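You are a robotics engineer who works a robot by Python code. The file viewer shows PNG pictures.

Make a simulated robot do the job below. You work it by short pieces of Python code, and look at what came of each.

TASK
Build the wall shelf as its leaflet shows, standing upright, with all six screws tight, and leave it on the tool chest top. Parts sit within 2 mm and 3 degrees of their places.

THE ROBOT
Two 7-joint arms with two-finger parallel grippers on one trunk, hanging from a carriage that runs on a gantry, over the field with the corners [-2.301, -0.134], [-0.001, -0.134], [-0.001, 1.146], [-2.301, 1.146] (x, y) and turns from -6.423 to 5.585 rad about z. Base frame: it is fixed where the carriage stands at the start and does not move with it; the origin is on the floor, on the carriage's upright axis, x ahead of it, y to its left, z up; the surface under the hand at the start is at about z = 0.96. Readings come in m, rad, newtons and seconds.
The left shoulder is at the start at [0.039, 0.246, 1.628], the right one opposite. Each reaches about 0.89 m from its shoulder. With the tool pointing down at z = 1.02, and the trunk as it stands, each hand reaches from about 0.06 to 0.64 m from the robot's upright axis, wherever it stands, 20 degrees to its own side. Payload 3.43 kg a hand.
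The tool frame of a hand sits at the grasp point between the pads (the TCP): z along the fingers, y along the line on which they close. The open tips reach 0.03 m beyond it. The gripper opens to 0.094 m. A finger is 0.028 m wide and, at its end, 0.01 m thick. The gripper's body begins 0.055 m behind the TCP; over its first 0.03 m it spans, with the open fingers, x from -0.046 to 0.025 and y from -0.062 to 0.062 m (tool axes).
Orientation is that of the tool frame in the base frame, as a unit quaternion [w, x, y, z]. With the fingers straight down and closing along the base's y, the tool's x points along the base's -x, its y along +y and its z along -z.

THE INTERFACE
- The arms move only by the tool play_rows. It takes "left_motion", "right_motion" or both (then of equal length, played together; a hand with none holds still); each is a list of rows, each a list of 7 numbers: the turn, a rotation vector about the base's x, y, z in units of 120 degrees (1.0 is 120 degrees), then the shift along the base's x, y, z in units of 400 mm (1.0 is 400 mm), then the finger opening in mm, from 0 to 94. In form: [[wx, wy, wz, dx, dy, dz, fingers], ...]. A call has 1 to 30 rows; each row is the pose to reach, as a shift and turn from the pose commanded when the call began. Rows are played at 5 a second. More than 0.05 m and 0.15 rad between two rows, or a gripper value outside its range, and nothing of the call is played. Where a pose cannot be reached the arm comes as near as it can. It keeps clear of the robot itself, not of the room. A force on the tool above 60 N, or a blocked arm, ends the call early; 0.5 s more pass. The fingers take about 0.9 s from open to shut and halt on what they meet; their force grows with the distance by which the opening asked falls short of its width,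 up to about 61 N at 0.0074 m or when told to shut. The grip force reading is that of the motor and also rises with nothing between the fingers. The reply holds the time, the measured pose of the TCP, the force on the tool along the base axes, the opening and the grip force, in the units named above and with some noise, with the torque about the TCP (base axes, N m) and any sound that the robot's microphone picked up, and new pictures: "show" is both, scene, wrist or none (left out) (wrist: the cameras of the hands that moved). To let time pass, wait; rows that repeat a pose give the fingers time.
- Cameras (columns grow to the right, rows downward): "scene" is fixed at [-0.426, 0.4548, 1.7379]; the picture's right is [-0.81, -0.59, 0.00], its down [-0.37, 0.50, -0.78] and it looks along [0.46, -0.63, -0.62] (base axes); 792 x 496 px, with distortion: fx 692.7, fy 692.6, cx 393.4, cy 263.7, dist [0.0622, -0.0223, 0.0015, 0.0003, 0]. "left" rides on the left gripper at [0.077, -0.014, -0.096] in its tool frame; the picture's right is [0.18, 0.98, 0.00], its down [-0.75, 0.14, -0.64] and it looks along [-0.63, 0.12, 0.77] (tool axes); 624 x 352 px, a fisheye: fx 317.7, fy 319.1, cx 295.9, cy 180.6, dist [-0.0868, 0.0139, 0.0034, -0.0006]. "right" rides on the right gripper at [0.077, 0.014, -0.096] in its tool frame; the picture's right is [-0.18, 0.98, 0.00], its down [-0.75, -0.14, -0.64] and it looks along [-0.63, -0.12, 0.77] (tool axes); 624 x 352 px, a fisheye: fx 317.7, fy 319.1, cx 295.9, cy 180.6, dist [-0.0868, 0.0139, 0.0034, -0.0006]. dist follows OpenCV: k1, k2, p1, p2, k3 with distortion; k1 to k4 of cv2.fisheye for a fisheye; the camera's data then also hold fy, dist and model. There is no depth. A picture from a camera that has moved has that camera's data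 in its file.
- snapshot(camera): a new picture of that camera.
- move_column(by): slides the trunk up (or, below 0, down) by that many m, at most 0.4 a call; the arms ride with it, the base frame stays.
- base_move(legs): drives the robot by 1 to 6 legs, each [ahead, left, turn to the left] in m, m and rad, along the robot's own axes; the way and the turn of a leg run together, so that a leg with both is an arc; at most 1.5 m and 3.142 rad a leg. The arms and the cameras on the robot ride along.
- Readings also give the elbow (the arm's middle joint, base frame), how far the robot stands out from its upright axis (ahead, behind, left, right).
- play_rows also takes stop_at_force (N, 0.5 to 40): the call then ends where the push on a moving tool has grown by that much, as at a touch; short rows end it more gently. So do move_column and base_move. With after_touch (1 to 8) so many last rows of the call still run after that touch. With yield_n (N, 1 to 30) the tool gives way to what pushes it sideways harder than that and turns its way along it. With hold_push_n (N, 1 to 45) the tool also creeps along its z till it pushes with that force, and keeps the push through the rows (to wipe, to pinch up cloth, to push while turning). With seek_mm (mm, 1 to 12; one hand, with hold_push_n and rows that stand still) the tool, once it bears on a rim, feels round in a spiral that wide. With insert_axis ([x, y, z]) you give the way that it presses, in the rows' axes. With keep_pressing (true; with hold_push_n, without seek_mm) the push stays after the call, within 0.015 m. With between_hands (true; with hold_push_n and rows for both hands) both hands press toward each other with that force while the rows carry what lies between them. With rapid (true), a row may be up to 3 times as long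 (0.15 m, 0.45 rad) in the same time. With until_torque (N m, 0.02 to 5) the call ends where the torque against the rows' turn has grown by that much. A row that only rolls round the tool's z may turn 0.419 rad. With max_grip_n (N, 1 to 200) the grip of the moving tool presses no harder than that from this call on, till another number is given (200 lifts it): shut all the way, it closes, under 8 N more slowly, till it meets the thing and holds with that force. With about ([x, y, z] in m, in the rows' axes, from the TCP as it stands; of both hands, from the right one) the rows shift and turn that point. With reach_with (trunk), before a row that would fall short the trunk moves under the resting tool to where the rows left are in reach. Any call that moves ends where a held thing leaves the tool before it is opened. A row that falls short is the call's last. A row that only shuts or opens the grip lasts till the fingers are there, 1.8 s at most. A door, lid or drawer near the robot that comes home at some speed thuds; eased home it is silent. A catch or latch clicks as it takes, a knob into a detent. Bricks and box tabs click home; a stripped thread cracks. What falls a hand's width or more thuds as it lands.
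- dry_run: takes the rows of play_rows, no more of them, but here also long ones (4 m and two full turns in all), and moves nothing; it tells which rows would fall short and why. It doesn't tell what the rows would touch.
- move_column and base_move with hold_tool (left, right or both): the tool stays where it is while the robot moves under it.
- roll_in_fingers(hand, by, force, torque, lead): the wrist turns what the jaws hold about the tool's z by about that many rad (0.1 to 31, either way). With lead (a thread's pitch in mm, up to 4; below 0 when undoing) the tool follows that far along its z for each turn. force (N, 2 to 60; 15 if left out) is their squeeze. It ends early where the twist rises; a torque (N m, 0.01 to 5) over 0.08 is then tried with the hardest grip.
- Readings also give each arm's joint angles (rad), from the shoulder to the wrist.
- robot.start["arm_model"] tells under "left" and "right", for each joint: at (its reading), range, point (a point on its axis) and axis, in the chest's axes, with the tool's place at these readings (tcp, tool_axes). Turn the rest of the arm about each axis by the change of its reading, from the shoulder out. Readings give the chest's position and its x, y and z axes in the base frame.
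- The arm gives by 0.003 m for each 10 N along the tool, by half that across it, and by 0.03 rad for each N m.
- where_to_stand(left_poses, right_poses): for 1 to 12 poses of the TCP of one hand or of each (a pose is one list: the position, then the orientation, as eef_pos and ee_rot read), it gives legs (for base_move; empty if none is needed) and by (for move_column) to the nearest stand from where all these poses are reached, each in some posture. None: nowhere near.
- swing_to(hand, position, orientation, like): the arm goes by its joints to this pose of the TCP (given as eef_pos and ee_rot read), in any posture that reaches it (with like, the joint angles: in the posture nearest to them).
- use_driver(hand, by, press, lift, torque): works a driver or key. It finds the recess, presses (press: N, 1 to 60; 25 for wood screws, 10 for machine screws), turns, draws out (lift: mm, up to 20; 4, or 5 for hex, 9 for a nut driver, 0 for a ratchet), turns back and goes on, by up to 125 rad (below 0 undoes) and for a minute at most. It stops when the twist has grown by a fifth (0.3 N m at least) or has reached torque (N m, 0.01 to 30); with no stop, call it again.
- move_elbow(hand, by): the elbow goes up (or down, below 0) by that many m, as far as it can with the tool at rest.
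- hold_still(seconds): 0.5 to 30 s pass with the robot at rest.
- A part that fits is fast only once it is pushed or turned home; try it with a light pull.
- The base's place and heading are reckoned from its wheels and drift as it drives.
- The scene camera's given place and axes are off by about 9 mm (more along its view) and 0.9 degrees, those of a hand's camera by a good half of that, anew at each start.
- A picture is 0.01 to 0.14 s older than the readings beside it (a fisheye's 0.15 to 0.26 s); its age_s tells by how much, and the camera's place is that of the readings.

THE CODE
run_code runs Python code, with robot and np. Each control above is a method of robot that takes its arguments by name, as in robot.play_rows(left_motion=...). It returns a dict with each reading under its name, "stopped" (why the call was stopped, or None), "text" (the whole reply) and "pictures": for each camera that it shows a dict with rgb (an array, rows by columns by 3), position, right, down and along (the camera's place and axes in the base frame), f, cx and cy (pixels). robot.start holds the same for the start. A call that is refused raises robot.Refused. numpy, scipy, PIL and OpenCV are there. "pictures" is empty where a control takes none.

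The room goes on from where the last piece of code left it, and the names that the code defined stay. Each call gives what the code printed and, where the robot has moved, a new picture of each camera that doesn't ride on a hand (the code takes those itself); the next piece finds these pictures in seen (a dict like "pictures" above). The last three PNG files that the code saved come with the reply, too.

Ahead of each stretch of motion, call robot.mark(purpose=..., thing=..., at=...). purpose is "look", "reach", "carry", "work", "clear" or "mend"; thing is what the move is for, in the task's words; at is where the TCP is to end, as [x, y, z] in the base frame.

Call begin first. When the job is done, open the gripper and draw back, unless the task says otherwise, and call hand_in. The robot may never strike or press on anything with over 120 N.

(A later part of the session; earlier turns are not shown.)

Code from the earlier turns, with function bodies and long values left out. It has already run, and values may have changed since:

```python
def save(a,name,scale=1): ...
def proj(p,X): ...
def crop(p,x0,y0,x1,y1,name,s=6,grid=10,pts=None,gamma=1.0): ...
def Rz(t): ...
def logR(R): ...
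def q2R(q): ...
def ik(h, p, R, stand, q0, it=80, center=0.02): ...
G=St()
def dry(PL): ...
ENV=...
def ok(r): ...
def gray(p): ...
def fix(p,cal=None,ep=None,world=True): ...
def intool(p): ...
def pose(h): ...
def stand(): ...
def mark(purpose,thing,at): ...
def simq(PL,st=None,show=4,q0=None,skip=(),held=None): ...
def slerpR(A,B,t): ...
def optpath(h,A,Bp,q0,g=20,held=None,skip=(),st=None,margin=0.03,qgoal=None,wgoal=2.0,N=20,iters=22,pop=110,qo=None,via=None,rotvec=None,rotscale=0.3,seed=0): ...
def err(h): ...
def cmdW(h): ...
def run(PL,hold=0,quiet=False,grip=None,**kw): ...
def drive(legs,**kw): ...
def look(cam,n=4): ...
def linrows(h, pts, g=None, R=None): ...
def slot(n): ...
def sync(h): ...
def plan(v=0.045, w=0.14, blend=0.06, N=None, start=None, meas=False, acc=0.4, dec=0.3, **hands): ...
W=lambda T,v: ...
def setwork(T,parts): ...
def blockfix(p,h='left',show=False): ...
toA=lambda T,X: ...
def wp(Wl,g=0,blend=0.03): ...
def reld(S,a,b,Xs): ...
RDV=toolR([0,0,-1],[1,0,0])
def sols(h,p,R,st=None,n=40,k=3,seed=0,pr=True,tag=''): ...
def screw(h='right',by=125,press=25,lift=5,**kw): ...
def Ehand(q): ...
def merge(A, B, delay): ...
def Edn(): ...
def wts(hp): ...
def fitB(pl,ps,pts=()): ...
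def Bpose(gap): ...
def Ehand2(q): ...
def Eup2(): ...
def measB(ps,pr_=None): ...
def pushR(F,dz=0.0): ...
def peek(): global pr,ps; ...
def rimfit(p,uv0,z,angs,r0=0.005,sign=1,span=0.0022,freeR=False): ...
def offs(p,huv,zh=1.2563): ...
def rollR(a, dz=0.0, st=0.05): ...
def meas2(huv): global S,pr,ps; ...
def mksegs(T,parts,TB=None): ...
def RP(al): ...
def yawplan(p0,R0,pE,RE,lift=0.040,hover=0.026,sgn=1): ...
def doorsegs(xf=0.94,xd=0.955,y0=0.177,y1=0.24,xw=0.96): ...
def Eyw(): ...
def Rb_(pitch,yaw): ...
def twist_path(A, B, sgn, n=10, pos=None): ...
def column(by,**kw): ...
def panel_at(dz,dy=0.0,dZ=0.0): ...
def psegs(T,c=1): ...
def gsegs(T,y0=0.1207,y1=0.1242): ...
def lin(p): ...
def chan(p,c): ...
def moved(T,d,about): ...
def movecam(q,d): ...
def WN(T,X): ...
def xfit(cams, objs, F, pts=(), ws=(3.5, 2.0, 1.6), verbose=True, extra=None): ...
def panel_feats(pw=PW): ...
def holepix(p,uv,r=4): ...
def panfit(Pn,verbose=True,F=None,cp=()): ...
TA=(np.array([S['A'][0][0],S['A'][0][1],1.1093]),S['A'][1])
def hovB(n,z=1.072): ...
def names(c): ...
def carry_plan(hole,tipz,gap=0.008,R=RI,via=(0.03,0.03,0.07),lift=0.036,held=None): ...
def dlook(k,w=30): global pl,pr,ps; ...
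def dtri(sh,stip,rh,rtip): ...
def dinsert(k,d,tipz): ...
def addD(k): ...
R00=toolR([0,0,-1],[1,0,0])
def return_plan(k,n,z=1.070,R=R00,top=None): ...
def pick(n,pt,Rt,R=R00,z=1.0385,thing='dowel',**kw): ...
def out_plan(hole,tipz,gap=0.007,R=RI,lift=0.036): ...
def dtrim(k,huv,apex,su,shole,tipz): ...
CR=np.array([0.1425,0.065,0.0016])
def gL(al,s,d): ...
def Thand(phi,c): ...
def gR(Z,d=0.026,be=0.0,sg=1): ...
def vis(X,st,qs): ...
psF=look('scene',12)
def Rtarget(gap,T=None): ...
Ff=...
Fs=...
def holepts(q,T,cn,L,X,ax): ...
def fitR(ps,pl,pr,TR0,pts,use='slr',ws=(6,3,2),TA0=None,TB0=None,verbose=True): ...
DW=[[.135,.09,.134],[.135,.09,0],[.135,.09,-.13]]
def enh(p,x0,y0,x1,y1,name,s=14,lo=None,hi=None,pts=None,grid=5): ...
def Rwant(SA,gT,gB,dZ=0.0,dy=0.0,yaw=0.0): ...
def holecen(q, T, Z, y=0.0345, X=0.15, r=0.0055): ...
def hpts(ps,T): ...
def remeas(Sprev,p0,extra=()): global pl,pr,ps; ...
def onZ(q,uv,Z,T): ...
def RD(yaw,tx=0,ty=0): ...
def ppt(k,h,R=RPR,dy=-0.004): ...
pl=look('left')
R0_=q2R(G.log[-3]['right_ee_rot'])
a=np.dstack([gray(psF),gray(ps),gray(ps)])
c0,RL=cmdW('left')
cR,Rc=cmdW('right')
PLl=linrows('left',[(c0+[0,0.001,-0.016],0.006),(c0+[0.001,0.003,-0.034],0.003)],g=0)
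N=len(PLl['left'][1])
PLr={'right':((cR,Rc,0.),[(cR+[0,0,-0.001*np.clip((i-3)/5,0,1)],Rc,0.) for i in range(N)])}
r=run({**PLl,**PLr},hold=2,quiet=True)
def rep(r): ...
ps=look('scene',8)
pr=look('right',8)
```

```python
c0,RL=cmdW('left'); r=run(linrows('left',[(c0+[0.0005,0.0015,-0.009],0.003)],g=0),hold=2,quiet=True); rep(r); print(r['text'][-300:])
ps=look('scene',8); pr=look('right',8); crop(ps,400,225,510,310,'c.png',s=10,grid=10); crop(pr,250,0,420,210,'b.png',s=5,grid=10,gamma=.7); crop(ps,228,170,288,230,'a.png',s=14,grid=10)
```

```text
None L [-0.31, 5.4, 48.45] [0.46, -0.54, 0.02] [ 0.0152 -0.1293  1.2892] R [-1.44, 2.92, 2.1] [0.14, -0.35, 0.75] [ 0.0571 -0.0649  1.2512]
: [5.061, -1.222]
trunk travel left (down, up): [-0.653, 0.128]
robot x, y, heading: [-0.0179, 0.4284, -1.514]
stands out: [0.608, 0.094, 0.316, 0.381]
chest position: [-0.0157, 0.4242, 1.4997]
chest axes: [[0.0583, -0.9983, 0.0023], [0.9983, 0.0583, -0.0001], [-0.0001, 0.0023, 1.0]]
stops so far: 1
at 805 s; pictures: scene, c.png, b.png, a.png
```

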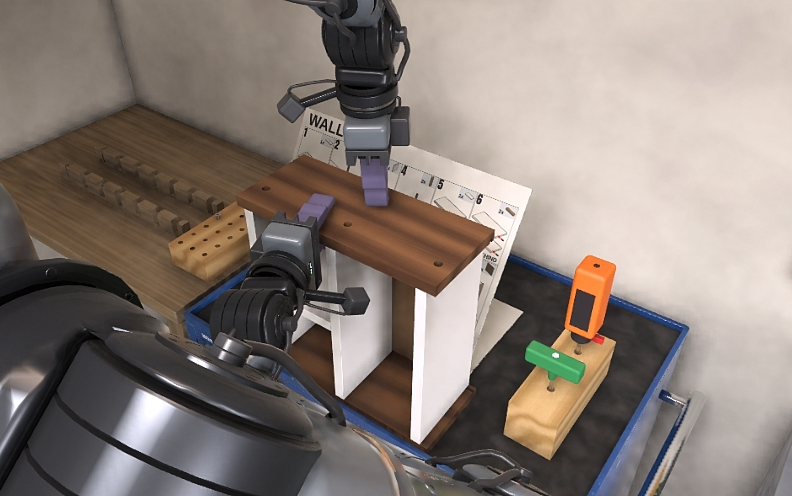

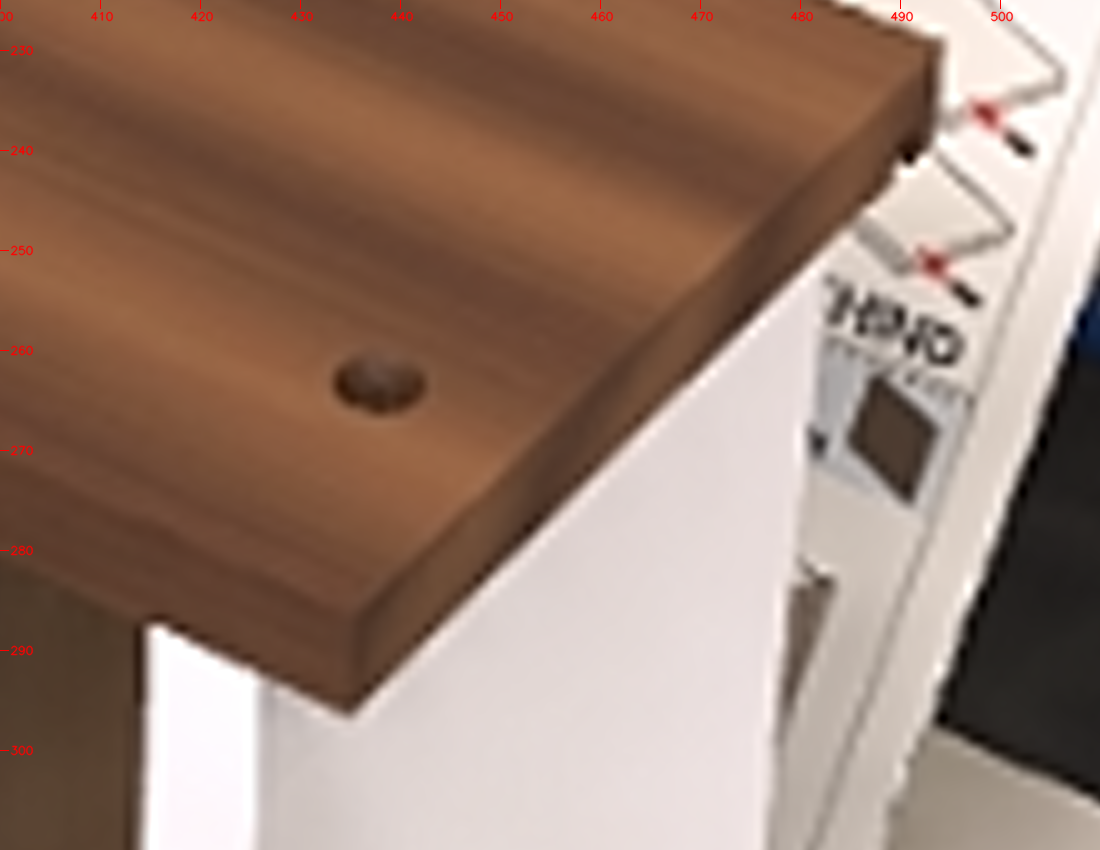

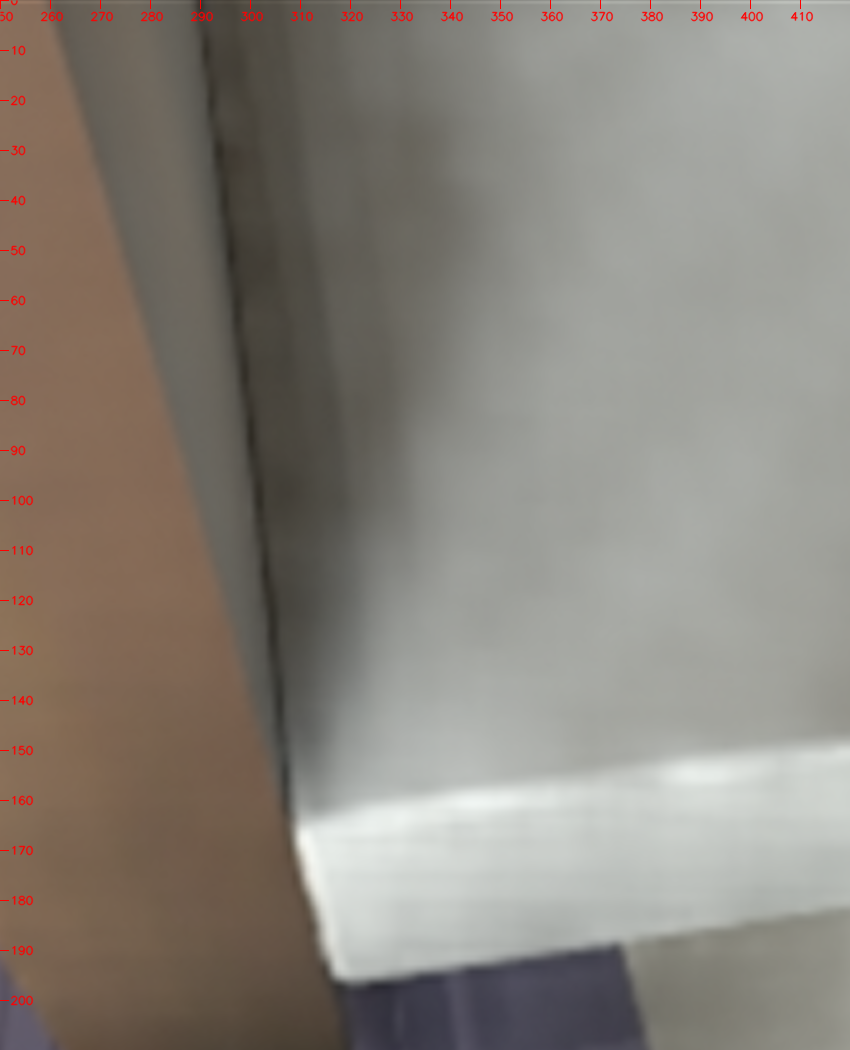

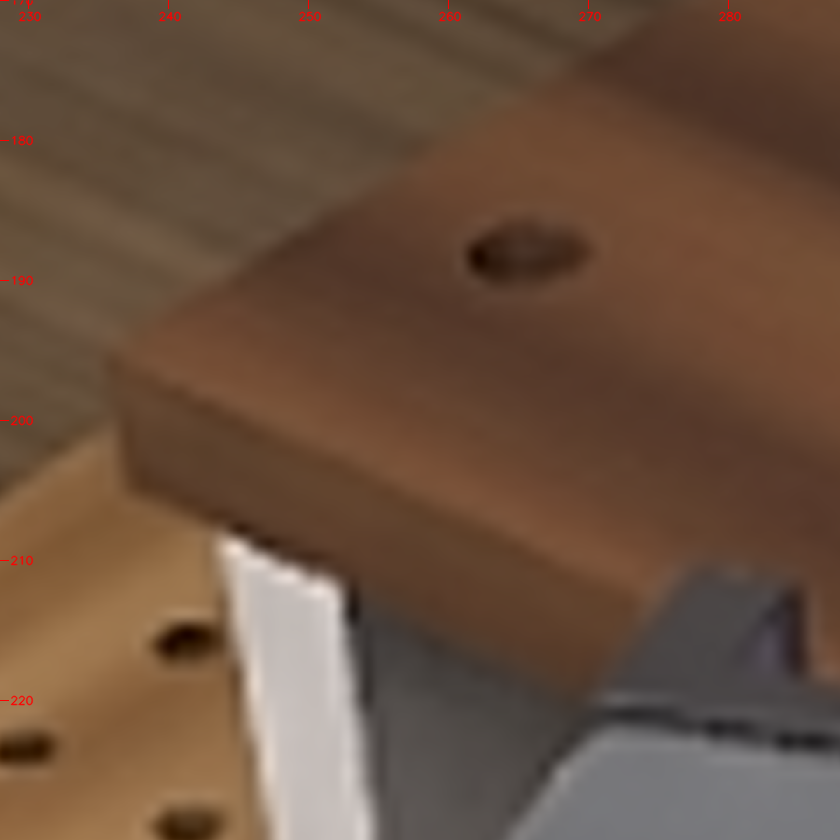

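```python
c0,RL=cmdW('left'); cR,Rc=cmdW('right'); mark('work','right side',cR+[0,0,0.005])
PLl=linrows('left',[(c0+[-0.001,-0.004,0.024],0.008),(c0+[0.004,-0.004,0.05],0.013)],g=0); n=len(PLl['left'][1])
PLr={'right':((cR,Rc,0.),[(cR+[0,0,0.0014*(i+1)],Rc,0.) for i in range(4)])}
r=run(merge(PLl,PLr,n-1),hold=2,quiet=True); rep(r); print(err('right'))
ps=look('scene',8); pr=look('right',8); crop(ps,400,225,510,310,'c.png',s=10,grid=10); crop(pr,250,0,420,210,'b.png',s=5,grid=10,gamma=.7)
```

```text
None L [-0.39, -0.06, 0.04] [-0.02, 0.0, 0.03] [ 0.0204 -0.1287  1.3188] R [0.47, -3.22, -7.36] [-0.1, -0.41, 0.23] [ 0.0569 -0.0646  1.252 ]
[ 3.7 -1.8 -4.9 -2.2  2.1 -0.7]
at 807 s; pictures: scene, c.png, b.png
```

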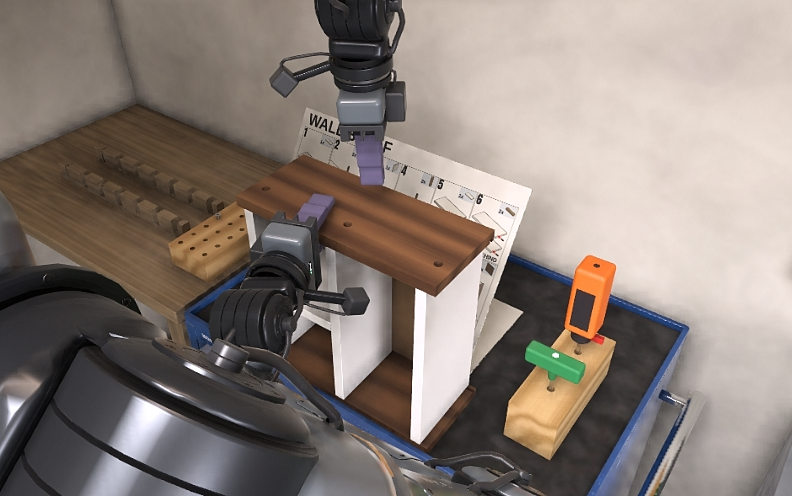

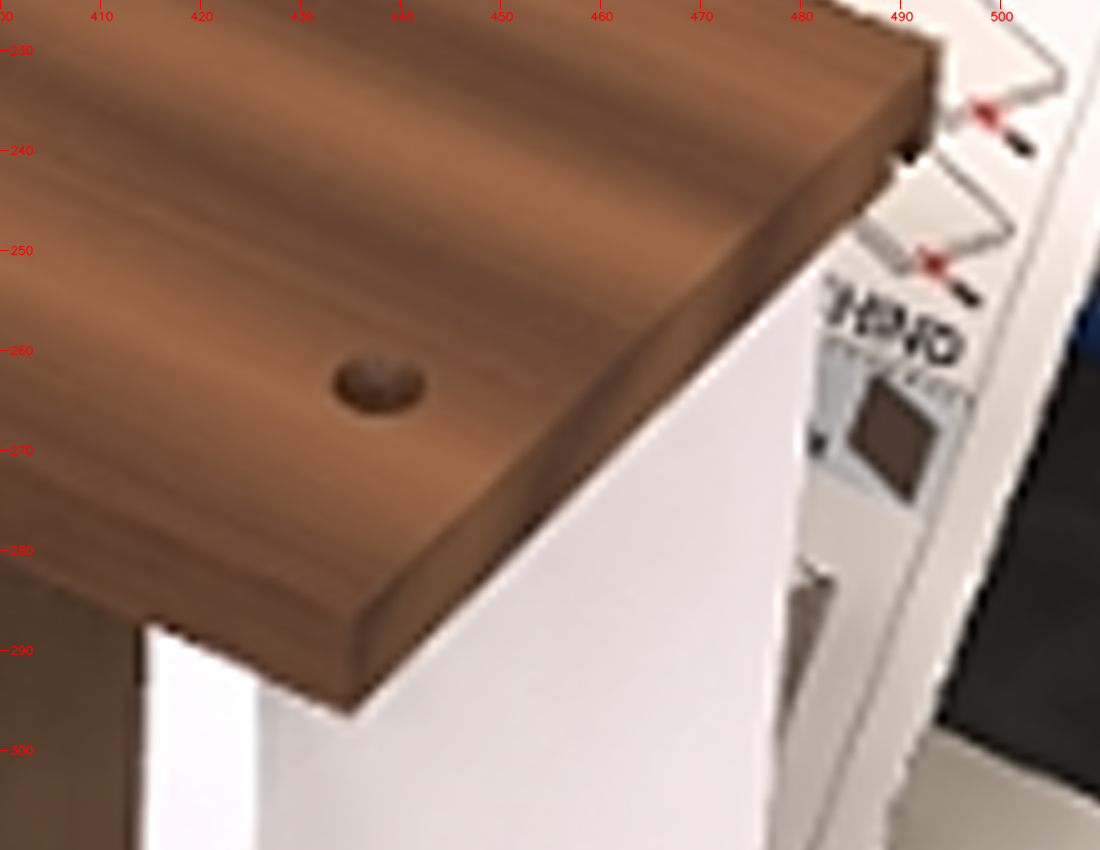

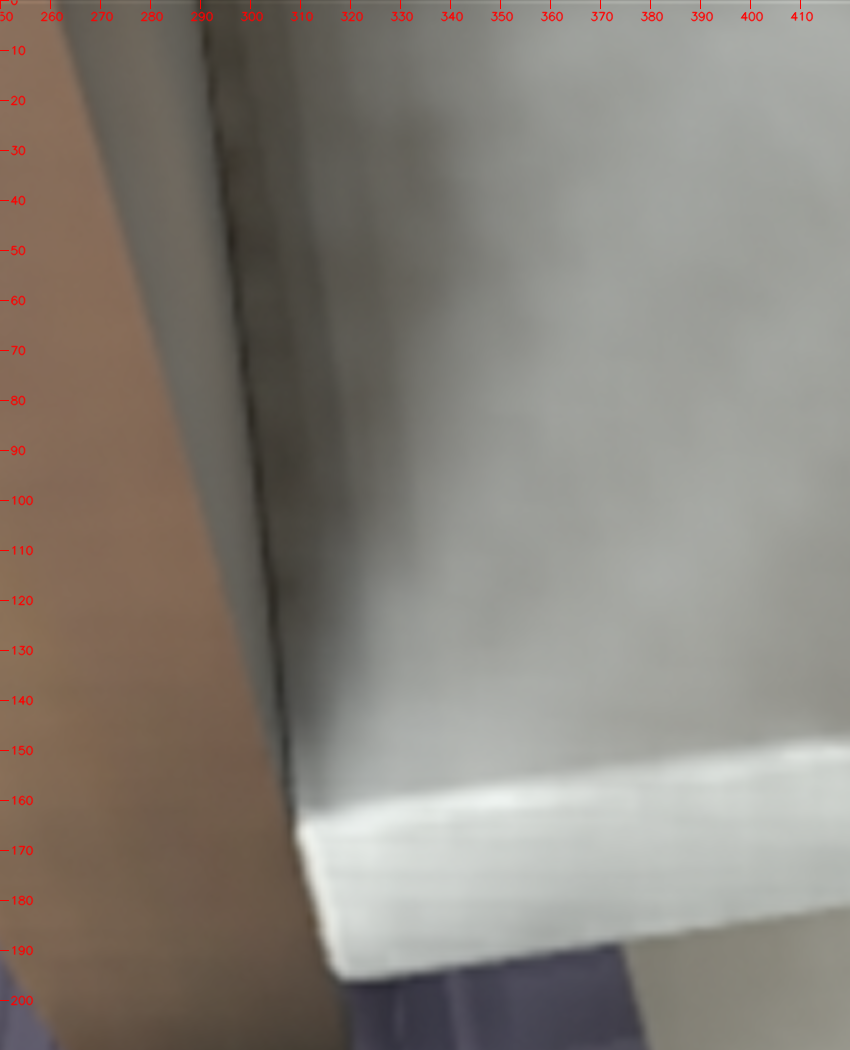

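```python
Fs2=Fs+[('s','R',[.135,0,.128],[.135,0,.15],'e','g',.3)]
Fa=[('s',)+f[1:] for f in [Ff[1],Ff[3],Ff[7],Ff[8],Ff[10]]]
S=xfit({'f':(fix(psF),np.full(6,1e-5)),'s':(fix(ps),np.full(6,1e-5))},{'A':(TA,np.r_[.001,.001,.0005,.001,.001,.004],(0,.06,0)),'B':(TA,np.r_[.001,.001,.0005,.004,.004,.006],(0,.06,-.13)),'R':(TA,np.r_[.001,.001,.003,.01,.01,.003],CR)},Ff+Fs+Fa,hpts(ps,TA),ws=(3,2),
  extra=lambda S: np.concatenate([(toA(S['A'],W(S['R'],X)).ravel()-X)[1:]/0.0002 for X in np.array(DW)]+[(W(S['B'],X)-W(S['A'],X))/.0004 for X in ([-.135,.0345,-.13],[-.135,.09,-.13])]))
reld(S,'R','A',DW+[[.135,0,0],[.135,.13,0]]); TAf=S['A']
HS={k:W(S['R'],[.15,.0345,Z]) for k,Z in (('T',.134),('M',0),('B',-.13))}; print(HS)
for k in ('d_T','d_M','d_B'): ENV.pop(k,None)
setwork(TA,['M','D','T','L','B','P','R'])
s0=stand(); ST3=(s0[0]+0.0086,s0[1]-0.16,s0[2],s0[3]); DV=np.array([-0.0086,0.16,0])
for n in ('c3','a5','b5'): print(slot(n)); sols('left',np.r_[slot(n)[:2],1.0385],R00,ST3,n=8,k=1)
for k in 'TMB':
    for yaw in (0,0.4,0.8): sols('left',HS[k]+[0,0,0.065],RD(yaw),ST3,n=6,k=1,tag='%s %.1f'%(k,yaw))
sols('right',[-0.2358,-0.268,1.1367],RDV,ST3,n=12,k=2,tag='driver');
```

```text
f [ 0.  0.  0.  0. -0.  0.] | s [-0. -0. -0. -0.  0. -0.] | A [ 0.5 -1.3 -0.2 -6.4 -0.4  0.4] | B [ 0.7 -1.6 -0.2 -2.8  0.9  3.6] | R [ 0.9 -0.2 -0.5  0.4  2.4 -0.2] | 
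fA:24 0.07±0.13; fA:17 -0.13±0.12; fA:24 -0.37±0.06; fA:18 -0.08±0.06; fA:15 0.23±0.08; fA:21 -0.23±0.55; fA:22 -0.09±0.20; fB:24 0.07±0.16; fB:21 -0.05±0.09; fB:24 0.03±0.35; fB:11 -0.05±0.14; sR:22 0.09±0.38; sR:5 0.13±0.08; sR:18 0.04±0.06; sR:23 0.16±0.10; sR:4 0.18±0.05; sA:17 -0.07±0.12; sA:17 0.02±0.05; sB:24 -0.08±0.15; sB:21 0.02±0.06; sB:11 0.15±0.11;
pts [array([-0. , -0.1]), array([-0.5, -0.2]), array([-0.3, -0.2])]
rel (mm, part axes)
 [[-0.88 -0.09  0.45]
 [-0.5  -0.17  0.45]
 [-0.14 -0.25  0.45]
 [ 0.11 -0.17  0.5 ]
 [-0.77 -0.17  0.42]] sd [[0.33, 0.24, 0.17], [0.27, 0.13, 0.17], [0.35, 0.19, 0.17], [0.4, 0.13, 0.22], [0.29, 0.13, 0.17]] rot [-0.6 -2.8  6.8]
{'T': array([ 0.149 , -0.0712,  1.259 ]), 'M': array([ 0.015 , -0.0719,  1.2588]), 'B': array([-0.115 , -0.0725,  1.2587])}
[ 0.4523 -0.2204  1.0149]
  mg0.26 [ 1.18  0.91 -1.56  1.21 -1.21 -0.12  0.23] el[0.5  0.04 1.41] 
[ 0.3923 -0.2801  1.0149]
  mg0.21 [ 1.2   0.67 -1.51  0.97 -1.26 -0.14  0.21] el[ 0.44 -0.02  1.4 ] 
[ 0.4223 -0.2802  1.015 ]
  mg0.22 [ 1.2   0.68 -1.52  0.9  -1.25 -0.11  0.14] el[ 0.45 -0.01  1.4 ] 
T 0.0  mg0.17 [ 2.53  0.42 -2.32  2.34 -0.8   0.45  1.71] el[0.37 0.05 1.75] 
T 0.4  mg0.18 [ 2.47  0.47 -2.24  2.34 -0.9   0.44  2.09] el[0.39 0.04 1.73] 
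T 0.8  mg0.18 [ 2.37  0.52 -2.13  2.33 -1.02  0.42  2.47] el[0.4  0.02 1.71] 
M 0.0  mg0.39 [ 2.37  0.12 -2.04  2.12 -0.85  0.5   1.94] el[ 0.27 -0.01  1.73] 
M 0.4  mg0.40 [ 2.27  0.16 -1.95  2.11 -1.    0.46  2.3 ] el[ 0.28 -0.02  1.71] 
M 0.8  mg0.31 [ 2.15  0.19 -1.83  2.1  -1.15  0.42  2.66] el[ 0.29 -0.04  1.68] 
B 0.0  mg0.21 [ 2.22 -0.19 -1.86  1.76 -1.03  0.55  1.95] el[ 0.16 -0.03  1.69] 
B 0.4  mg0.23 [ 2.11 -0.17 -1.76  1.73 -1.2   0.47  2.29] el[ 0.17 -0.05  1.66] 
B 0.8  mg0.09 [ 1.97 -0.16 -1.64  1.69 -1.38  0.37  2.62] el[ 0.17 -0.07  1.62] 
driver  mg0.14 [ 1.5   0.71 -1.77  1.53 -1.33 -0.04 -2.27] el[-0.43 -0.07  1.47] | mg0.08 [ 1.92  0.51 -2.48  1.63 -0.82  0.26 -2.01] el[-0.38 -0.09  1.58]
at 807 s; pictures: none, as the robot has not moved
```

```python
cR,Rc=cmdW('right'); cR0=cR-[0,0,0.005]; back=(cR0-0.075*Rc[:,2],Rc); G.held={'left':None,'right':None}
qb=ik('right',*back,stand(),G.r['right_joint angles'],30,0)[0]; print(qb.round(2))
PD=(np.array([-0.2358,-0.268,1.25])+DV,RDV); sols('right',*PD,n=12,k=2); print(logR(RDV@Rc.T))
WlR=optpath('right',back,PD,qb,g=50,qgoal=np.array([1.9,0.6,-2.1,1.7,-1.0,0.3,-2.0]),wgoal=0.3,margin=0.03,iters=26)
tgL=np.r_[slot('c3')[:2],1.085]+[-0.005,0.002,0]+DV
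WlL=optpath('left',cmdW('left'),(tgL,R00),G.r['left_joint angles'],g=20,margin=0.04,via=[0.03,0,0.08],rotscale=0.1)
PLr=plan(start={'right':(cR0,Rc,40.)},right=[(back[0],Rc,40,0.015,0.03)]+wp(WlR,62)); PLr={'right':((cR,Rc,0.),[(cR0,Rc,0.),(cR0,Rc,40.)]+PLr['right'][1])}
PLl=plan(left=wp(WlL,20)); PL=merge(PLr,PLl,2); print(len(PL['left'][1])); simq(PL,show=3); dry(PL)
```

```text
[ 0.56  0.38 -1.7   2.1   1.42 -0.52 -1.58]
  mg0.00 [ 2.22  0.49 -2.57  1.74 -0.85  0.46 -1.95] el[-0.39  0.11  1.66] | mg0.00 [ 1.76  0.73 -1.79  1.63 -1.47  0.13 -2.2 ] el[-0.45  0.09  1.54] 
[-0.3637  2.0242  2.0287]
opt cost 7.95 min clear 0.025 q end [ 1.99  0.66 -2.16  1.68 -1.22  0.3  -2.11]
opt cost 3.61 min clear 0.032 q end [ 1.75  0.84 -2.39  1.43 -0.9   0.2   0.56]
28
right
  2 [ 0.049 -0.051  1.252] e0.000 mg0.21 [ 0.64  0.34 -1.61  1.94  1.26 -0.61 -1.39] el[-0.33  0.17  1.23] w_M 0.005 oth0.05 cg0.167 
  5 [0.019 0.012 1.245] e0.000 mg0.14 [ 0.59  0.47 -1.74  2.14  1.32 -0.5  -1.54] el[-0.37  0.2   1.23] w_M 0.013 oth0.12 cg0.171 
  8 [-0.013  0.029  1.219] e0.000 mg0.28 [ 0.77  0.78 -1.9   2.23  0.97 -0.4  -1.43] el[-0.46  0.19  1.3 ] w_M 0.032 oth0.21 cg0.176 
  11 [-0.058  0.042  1.196] e0.000 mg0.24 [ 1.    1.04 -2.01  2.27  0.57 -0.23 -1.4 ] el[-0.53  0.2   1.38] w_B 0.053 oth0.33 cg0.180 
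  14 [-0.116  0.041  1.18 ] e0.000 mg0.26 [ 1.27  1.24 -2.05  2.26  0.07 -0.04 -1.41] el[-0.56  0.23  1.44] w_B 0.033 oth0.38 cg0.183 
  17 [-0.162  0.016  1.181] e0.000 mg0.35 [ 1.52  1.24 -2.01  2.16 -0.4   0.14 -1.5 ] el[-0.56  0.22  1.48] w_B 0.029 oth0.38 cg0.184 
  20 [-0.191 -0.023  1.197] e0.000 mg0.50 [ 1.72  1.08 -2.    2.01 -0.78  0.24 -1.67] el[-0.53  0.18  1.51] w_B 0.044 oth0.38 cg0.183 
  23 [-0.219 -0.069  1.224] e0.000 mg0.40 [ 1.88  0.86 -2.05  1.84 -1.07  0.28 -1.9 ] el[-0.48  0.13  1.56] w_R 0.061 oth0.38 cg0.180 
  26 [-0.243 -0.105  1.248] e0.000 mg0.24 [ 1.97  0.68 -2.13  1.69 -1.23  0.28 -2.11] el[-0.44  0.1   1.59] w_R 0.071 oth0.38 cg0.178 
  27 [-0.244 -0.108  1.25 ] e0.000 mg0.23 [ 1.98  0.67 -2.13  1.67 -1.24  0.28 -2.12] el[-0.43  0.1   1.6 ] w_R 0.072 oth0.38 cg0.178 
left
  2 [ 0.032 -0.123  1.322] e0.000 mg0.23 [ 2.    0.11 -1.98  1.36 -1.24  0.45  1.75] el[0.26 0.09 1.63] w_R 0.029 oth0.04 cg0.170 
  5 [ 0.136 -0.077  1.35 ] e0.000 mg0.23 [ 2.09  0.5  -1.95  1.73 -1.23  0.43  1.66] el[0.39 0.13 1.64] w_R 0.056 oth0.11 cg0.173 
  8 [ 0.248 -0.045  1.294] e0.000 mg0.29 [ 2.08  0.81 -2.08  1.89 -1.18  0.33  1.34] el[0.47 0.19 1.61] w_R 0.056 oth0.21 cg0.181 
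  11 [ 0.342 -0.044  1.2  ] e0.000 mg0.31 [ 1.97  0.92 -2.25  1.78 -1.08  0.2   0.92] el[0.5  0.2  1.57] w_R 0.130 oth0.31 cg0.186 
  14 [ 0.421 -0.056  1.108] e0.000 mg0.19 [ 1.8   0.87 -2.37  1.51 -0.94  0.19  0.62] el[0.49 0.18 1.53] block 0.069 oth0.38 cg0.188 
  17 [ 0.439 -0.058  1.085] e0.000 mg0.17 [ 1.75  0.84 -2.39  1.43 -0.9   0.2   0.56] el[0.49 0.17 1.52] block 0.050 oth0.38 cg0.188 
  20 [ 0.439 -0.058  1.085] e0.000 mg0.17 [ 1.75  0.84 -2.39  1.43 -0.9   0.2   0.56] el[0.49 0.17 1.52] block 0.050 oth0.38 cg0.188 
  23 [ 0.439 -0.058  1.085] e0.000 mg0.17 [ 1.75  0.84 -2.39  1.43 -0.9   0.2   0.56] el[0.49 0.17 1.52] block 0.050 oth0.38 cg0.188 
  26 [ 0.439 -0.058  1.085] e0.000 mg0.17 [ 1.75  0.84 -2.39  1.43 -0.9   0.2   0.56] el[0.49 0.17 1.52] block 0.050 oth0.38 cg0.188 
  27 [ 0.439 -0.058  1.085] e0.000 mg0.17 [ 1.75  0.84 -2.39  1.43 -0.9   0.2   0.56] el[0.49 0.17 1.52] block 0.050 oth0.38 cg0.188 
28 rows; dry: every row is in reach
at 807 s; pictures: scene
```

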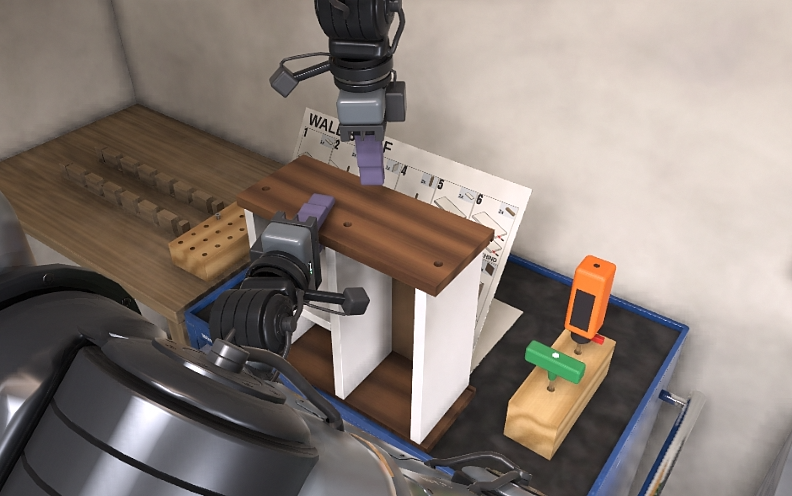

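```python
b2=cR0+[-0.008,0.07,0]; dd=b2-back[0]; n=len(WlR); WlR2=[(p+dd*max(0,1-(i+1)/6),R) for i,(p,R) in enumerate(WlR)]
PLr=plan(start={'right':(cR0,Rc,40.)},right=[(b2,Rc,40,0.012,0.03)]+wp(WlR2,62)); PLr={'right':((cR,Rc,0.),[(cR0,Rc,0.),(cR0,Rc,40.)]+PLr['right'][1])}
PLl=plan(left=wp(WlL,20),N=len(PLr['right'][1])-5); PL=merge(PLr,PLl,1); simq({'right':PL['right']},show=3)
mark('clear','right side',PD[0]); r=ok(run(PL))
psR=look('scene',12); pr=look('right'); pl=look('left'); save(pr['rgb'],'a.png',1.5); crop(psR,220,140,520,460,'b.png',s=3.5,grid=20)
```

```text
right
  2 [ 0.052 -0.05   1.252] e0.000 mg0.20 [ 0.64  0.33 -1.61  1.94  1.26 -0.61 -1.4 ] el[-0.33  0.17  1.23] w_M 0.007 oth0.06 cg0.167 
  5 [0.034 0.013 1.244] e0.000 mg0.14 [ 0.6   0.43 -1.74  2.11  1.32 -0.51 -1.55] el[-0.36  0.19  1.23] w_M 0.015 oth0.11 cg0.171 
  8 [-0.004  0.03   1.218] e0.000 mg0.30 [ 0.78  0.75 -1.9   2.22  0.97 -0.41 -1.44] el[-0.46  0.18  1.3 ] w_M 0.028 oth0.14 cg0.176 
  11 [-0.057  0.043  1.195] e0.000 mg0.24 [ 1.02  1.04 -2.02  2.27  0.56 -0.23 -1.4 ] el[-0.53  0.2   1.38] w_B 0.053 oth0.18 cg0.180 
  14 [-0.117  0.041  1.18 ] e0.000 mg0.26 [ 1.29  1.24 -2.06  2.26  0.07 -0.03 -1.41] el[-0.56  0.23  1.45] w_B 0.032 oth0.22 cg0.183 
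  17 [-0.162  0.016  1.182] e0.000 mg0.36 [ 1.53  1.24 -2.03  2.16 -0.4   0.14 -1.5 ] el[-0.56  0.22  1.48] w_B 0.029 oth0.20 cg0.184 
  20 [-0.192 -0.023  1.197] e0.000 mg0.50 [ 1.73  1.08 -2.02  2.01 -0.78  0.24 -1.67] el[-0.53  0.17  1.51] w_B 0.044 oth0.16 cg0.183 
  23 [-0.22  -0.069  1.224] e0.000 mg0.41 [ 1.89  0.86 -2.07  1.84 -1.06  0.29 -1.9 ] el[-0.48  0.13  1.56] w_R 0.061 oth0.13 cg0.180 
  26 [-0.243 -0.105  1.248] e0.000 mg0.25 [ 1.98  0.68 -2.14  1.69 -1.22  0.29 -2.1 ] el[-0.43  0.1   1.59] w_R 0.071 oth0.13 cg0.178 
  27 [-0.244 -0.108  1.25 ] e0.000 mg0.24 [ 1.99  0.66 -2.15  1.68 -1.23  0.29 -2.12] el[-0.43  0.1   1.6 ] w_R 0.072 oth0.13 cg0.178 
t 813.9 stopped: None
  > left joints allow a turn about the tool's z of: [3.491, -2.618]
  > right joints allow a turn about the tool's z of: [5.061, -0.873]
  > stops so far: 1
  right p [-0.2403, -0.1148, 1.2493] F [0.1, 0.2, 0.0] T [0.01, 0.0, -0.06] open 0.0619 gf 0.1 q [1.888, 0.681, -2.012, 1.637, -1.319, 0.23, -2.164] el [-0.4318, 0.0893, 1.5779]
  left p [0.4389, -0.0585, 1.0832] F [0.5, 0.2, 0.9] T [-0.01, 0.03, 0.0] open 0.02 gf 0.1 q [1.637, 0.89, -2.204, 1.396, -0.998, 0.136, 0.476] el [0.4899, 0.1798, 1.4983]
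  pose right [-0.2407 -0.1129  1.2489] err [ 3.7 -4.9 -1.1  0.8  0.2  5.7]
  pose left [ 0.4396 -0.0603  1.0832] err [ 0.8 -1.9 -1.8 -3.   0.4 -0.6]
at 814 s; pictures: scene, a.png, b.png
```

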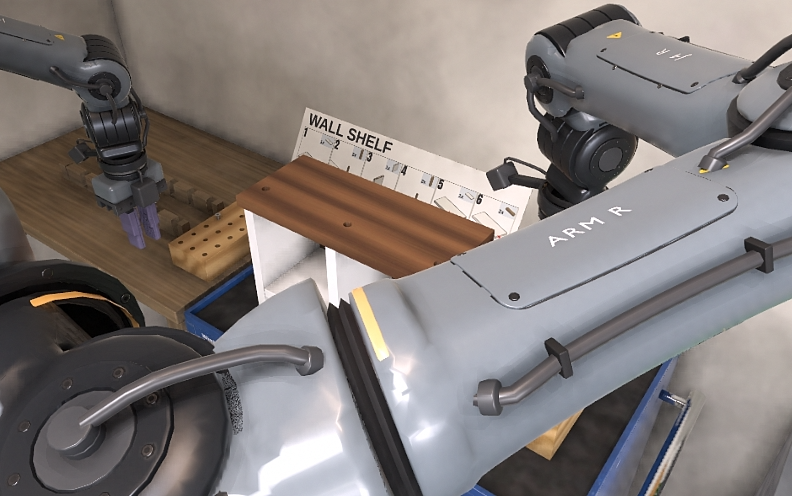

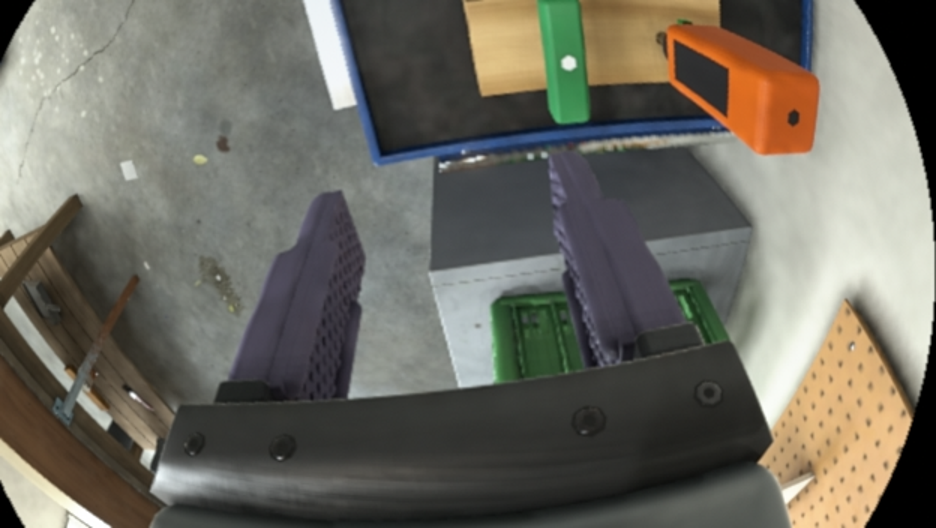

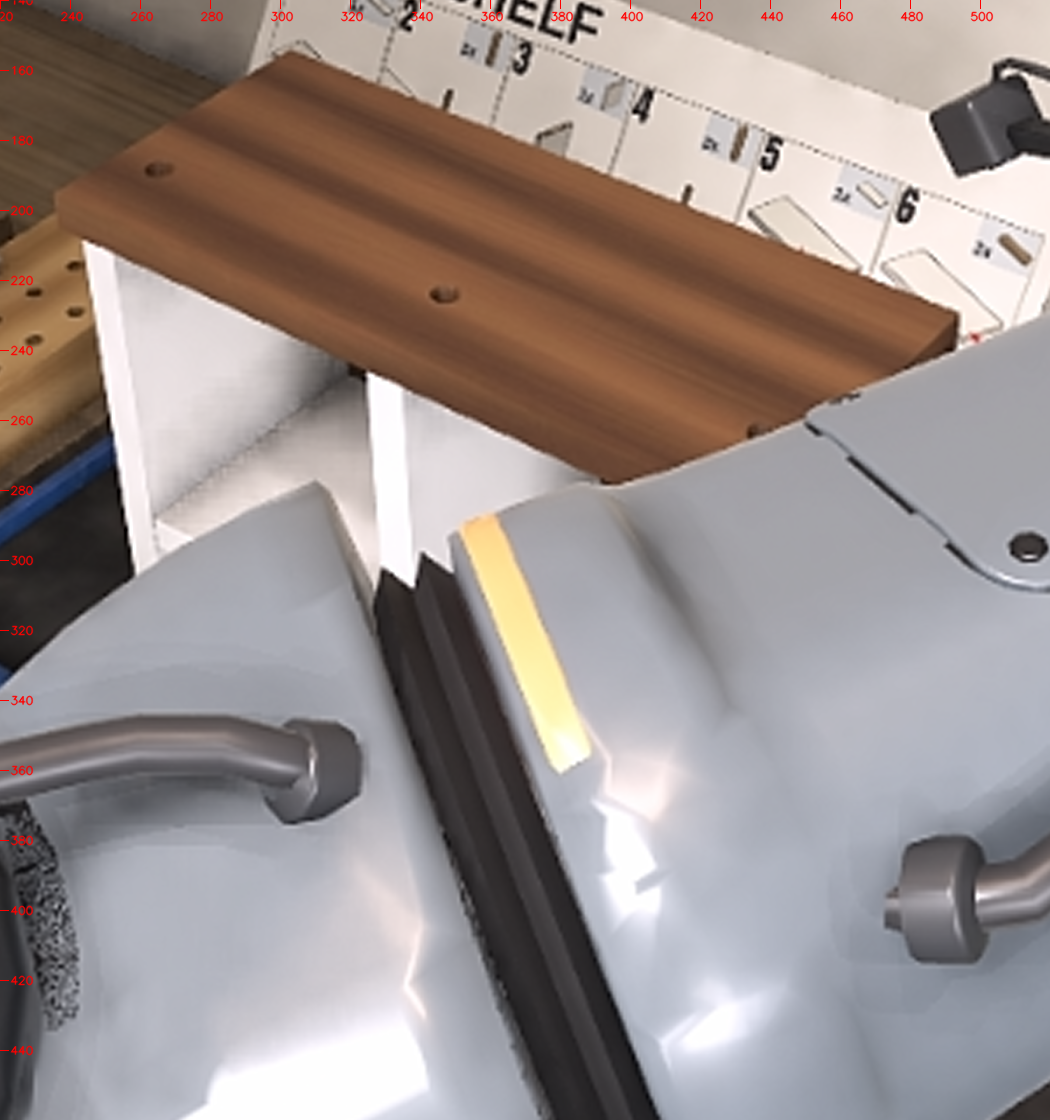

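```python
mark('reach','screw',np.r_[slot('c3')[:2],1.0385]); r=drive([[0.16,0,0]]); print(err('left'),err('right'))
pl=look('left'); pt,Rt=blockfix(pl,'left'); print(pt,logR(Rt@R00.T),slot('c3')); pr=look('right'); ps=look('scene'); save(pl['rgb'],'a.png',1.5); save(pr['rgb'],'b.png',1.5)
```

```text
t 815.6 stopped: None
  > stops so far: 1
  left p [0.4484, -0.2189, 1.0833] F [-0.4, 0.0, 0.5] T [0.01, 0.05, 0.0] open 0.02 gf 0.1 q [1.637, 0.89, -2.204, 1.396, -0.998, 0.136, 0.476] el [0.5023, 0.025, 1.4998]
  right p [-0.2313, -0.2721, 1.2482] F [0.3, 0.8, 0.0] T [-0.03, -0.03, 0.02] open 0.0619 gf 0.1 q [1.888, 0.681, -2.012, 1.639, -1.319, 0.229, -2.162] el [-0.4273, -0.0697, 1.5773]
stand [-0.0048  0.267  -1.5168  1.5019]
[ 0.  -2.5 -2.2 -1.9  0.8 -0.9] [ 3.6 -4.2 -3.   0.6 -0.1  5.4]
10 marks [-1.  6.]
shift [ 4.29 -0.85 -0.11 -3.13 -0.81 -9.66] sd [0.38 0.41 0.41 1.77 1.9  1.41] res [-0.2 -0.5 -0.5 -0.5 -0.4 -0.2  0.1 -0.5  0.  -0.2  0.3 -0.2  0.1  0.4  0.5  0.1  0.4  0.6 -0.7  0.8]
[ 0.4517 -0.22    1.0838] [-0.005  -0.     -0.0106] [ 0.4523 -0.2204  1.0149]
at 816 s; pictures: scene, a.png, b.png
```

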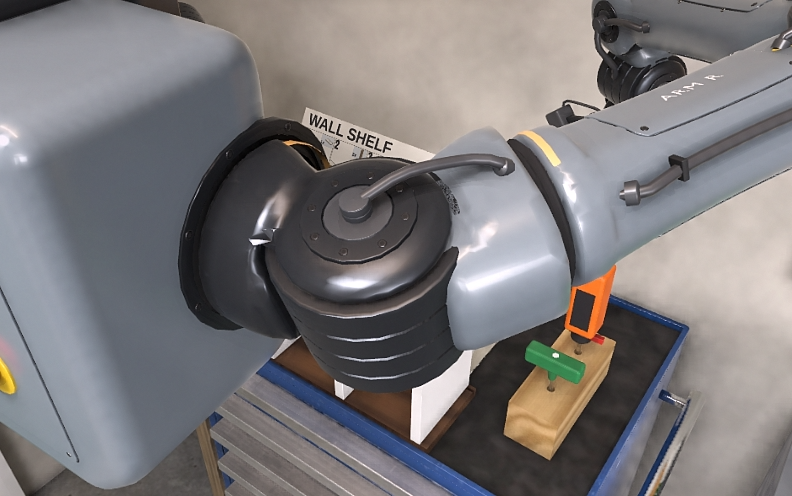

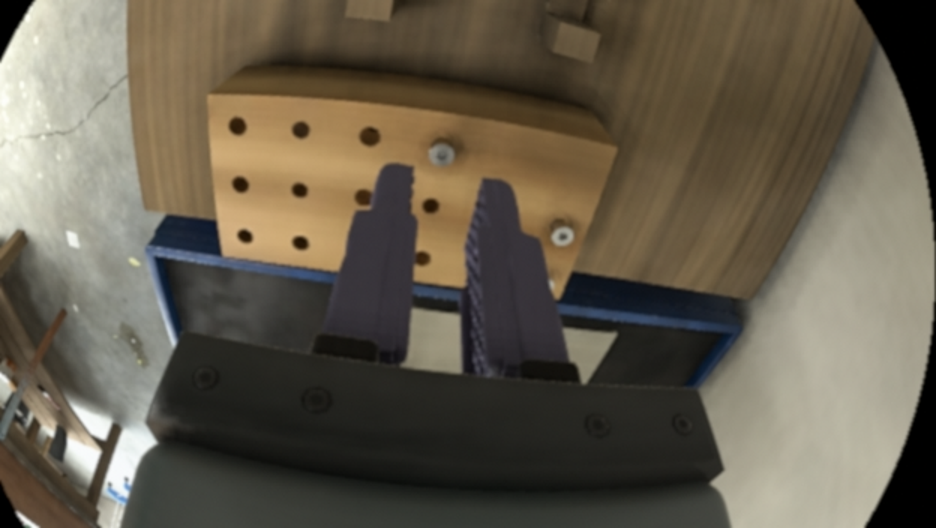

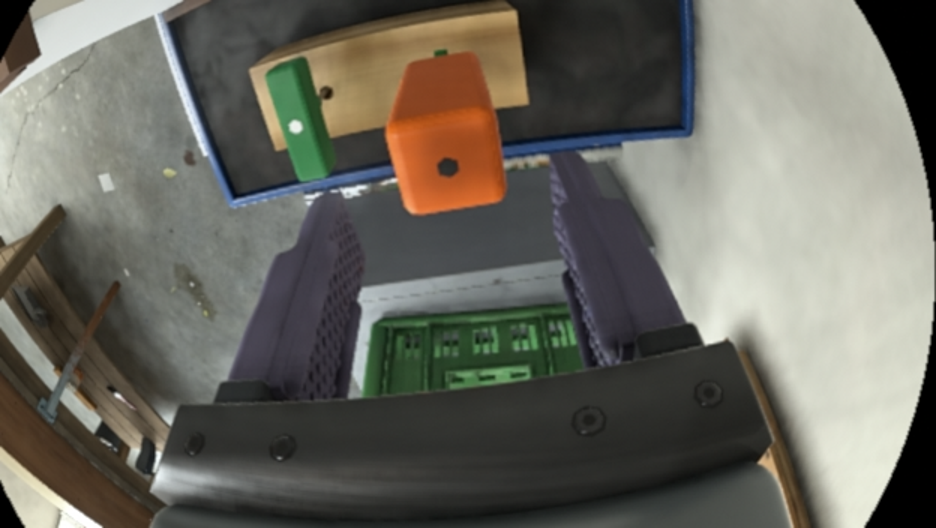

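```python
sync('left'); sync('right')
p2,R2_=pick('c3',pt,Rt,thing='screw',max_grip_n=20); G.sw=R2_.T@(np.r_[slot('c3')[:2],0.9646]-p2); print('tip in tool',G.sw)
G.held['left']=np.array([[0,0,0.074],[0,0,0.055],[0,0,0.04]])
def screw_out(k,R,gap=0.008):
    p0,R0=cmdW('left'); tg=HS[k]+[0,0,0.074+gap]-R@np.r_[G.sw[:2],0]; zt_=tg[2]+0.022
    Wl=[(p0+[0,0,0.035],R0,None,0.001,0.02),(p0+[0,0,0.052],R0,None,0.012),(np.array([p0[0]-0.01,max(p0[1]+0.03,-0.2),1.22]),R0,None,0.08),(np.array([max(0.29,tg[0]+0.13),-0.11,zt_]),slerpR(R0,R,0.5),None,0.08),(tg+[0.02,0,zt_-tg[2]],R,None,0.02),(tg,R,None)]
    return plan(left=Wl),tg
RSB=RD(0.2); PL,tg=screw_out('B',RSB); simq(PL,show=2)
```

```text
9 marks [0. 4.]
shift [ 4.08 -0.94  1.02 -2.26 -0.1  -6.64] sd [0.31 0.35 0.34 1.66 1.88 1.44] res [-0.3 -0.3 -0.5 -0.2 -0.2 -0.1 -0.1 -0.3 -0.  -0.1  0.3 -0.1  0.3  0.2  0.6  0.3 -0.5  0.6]
gripped 0.009 true [ 0.4525 -0.2213  1.04  ] F [0.2, -0.2, -0.3]
tip in tool [ 0.0001 -0.0009  0.0754]
left
  1 [ 0.448 -0.22   1.07 ] e0.000 mg0.41 [ 1.58  0.89 -2.16  1.36 -1.    0.12  0.46] el[0.5  0.02 1.49] block 0.020 oth0.38 cg0.187 | held block -0.022
  3 [ 0.445 -0.21   1.133] e0.000 mg0.33 [ 1.72  0.97 -2.14  1.51 -1.13  0.11  0.49] el[0.52 0.04 1.52] block 0.083 oth0.38 cg0.187 | held block 0.039
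  5 [ 0.427 -0.187  1.214] e0.000 mg0.15 [ 1.89  1.05 -2.09  1.7  -1.32  0.13  0.58] el[0.53 0.07 1.55] leaf 0.111 oth0.38 cg0.186 | held block 0.120
  7 [ 0.378 -0.157  1.278] e0.000 mg0.01 [ 2.01  1.07 -2.01  1.92 -1.46  0.18  0.8 ] el[0.53 0.08 1.57] leaf 0.153 oth0.38 cg0.180 | held leaf 0.150
  8 [ 0.348 -0.142  1.306] e0.003 mg0.00 [ 2.11  1.04 -2.03  2.02 -1.47  0.25  0.94] el[0.53 0.08 1.59] w_R 0.162 oth0.38 cg0.178 | held leaf 0.166
  9 [ 0.317 -0.127  1.332] e0.002 mg0.00 [ 2.2   0.99 -2.03  2.11 -1.47  0.32  1.08] el[0.52 0.08 1.61] w_R 0.137 oth0.38 cg0.174 | held w_R 0.146
  11 [ 0.239 -0.106  1.361] e0.000 mg0.03 [ 2.22  0.84 -1.92  2.22 -1.44  0.43  1.39] el[0.49 0.05 1.64] w_R 0.087 oth0.35 cg0.167 | held w_R 0.074
  13 [ 0.153 -0.097  1.363] e0.000 mg0.11 [ 2.18  0.61 -1.83  2.21 -1.36  0.45  1.67] el[0.43 0.   1.66] w_R 0.071 oth0.28 cg0.166 | held w_R 0.027
  15 [ 0.066 -0.089  1.363] e0.000 mg0.16 [ 2.14  0.37 -1.75  2.12 -1.31  0.47  1.87] el[ 0.35 -0.03  1.67] w_R 0.071 oth0.21 cg0.165 | held w_R 0.027
  17 [-0.02  -0.081  1.363] e0.000 mg0.18 [ 2.12  0.12 -1.7   1.96 -1.29  0.48  2.  ] el[ 0.27 -0.05  1.68] w_R 0.071 oth0.15 cg0.164 | held w_R 0.027
  19 [-0.094 -0.074  1.359] e0.000 mg0.18 [ 2.12 -0.09 -1.69  1.77 -1.28  0.5   2.05] el[ 0.2  -0.05  1.67] w_R 0.068 oth0.11 cg0.163 | held w_R 0.024
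  21 [-0.115 -0.073  1.341] e0.000 mg0.21 [ 2.09 -0.16 -1.71  1.72 -1.26  0.47  2.06] el[ 0.17 -0.05  1.66] w_R 0.050 oth0.10 cg0.165 | held w_R 0.006
at 819 s; pictures: scene
```

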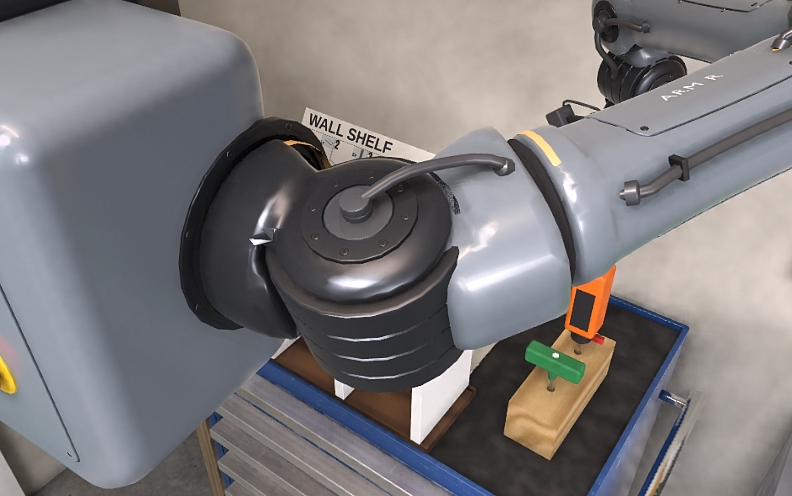

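```python
PL,tg=screw_out('B',RSB,gap=0.0095); r=dry(PL)
mark('carry','screw',tg); r=ok(run(PL,quiet=True,hold=1)); print(err('left'),r['left_opening'],r['left_joint angles'])
def slook(k):
    global pl
    pl=look('left',6); p_,R_=pose('left'); q=intool(pl); zh=p_[2]-HS[k][2]
    print('above',zh,'tilt',R_[:2,2].round(4)); crop(pl,255,50,345,140,'a.png',s=10,grid=10,pts=proj(q,[[0,0,zh],[G.sw[0],G.sw[1],G.sw[2]],[0,0,0.025]]))
slook('B')
```

```text
22 rows; dry: every row is in reach
[-1.9  1.6 -0.4  0.7  1.3 -4.5] 0.009 [2.189, -0.176, -1.792, 1.733, -1.126, 0.546, 2.107]
above 0.08309966227360377 tilt [-0.0013  0.0008]
at 823 s; pictures: scene, a.png
```

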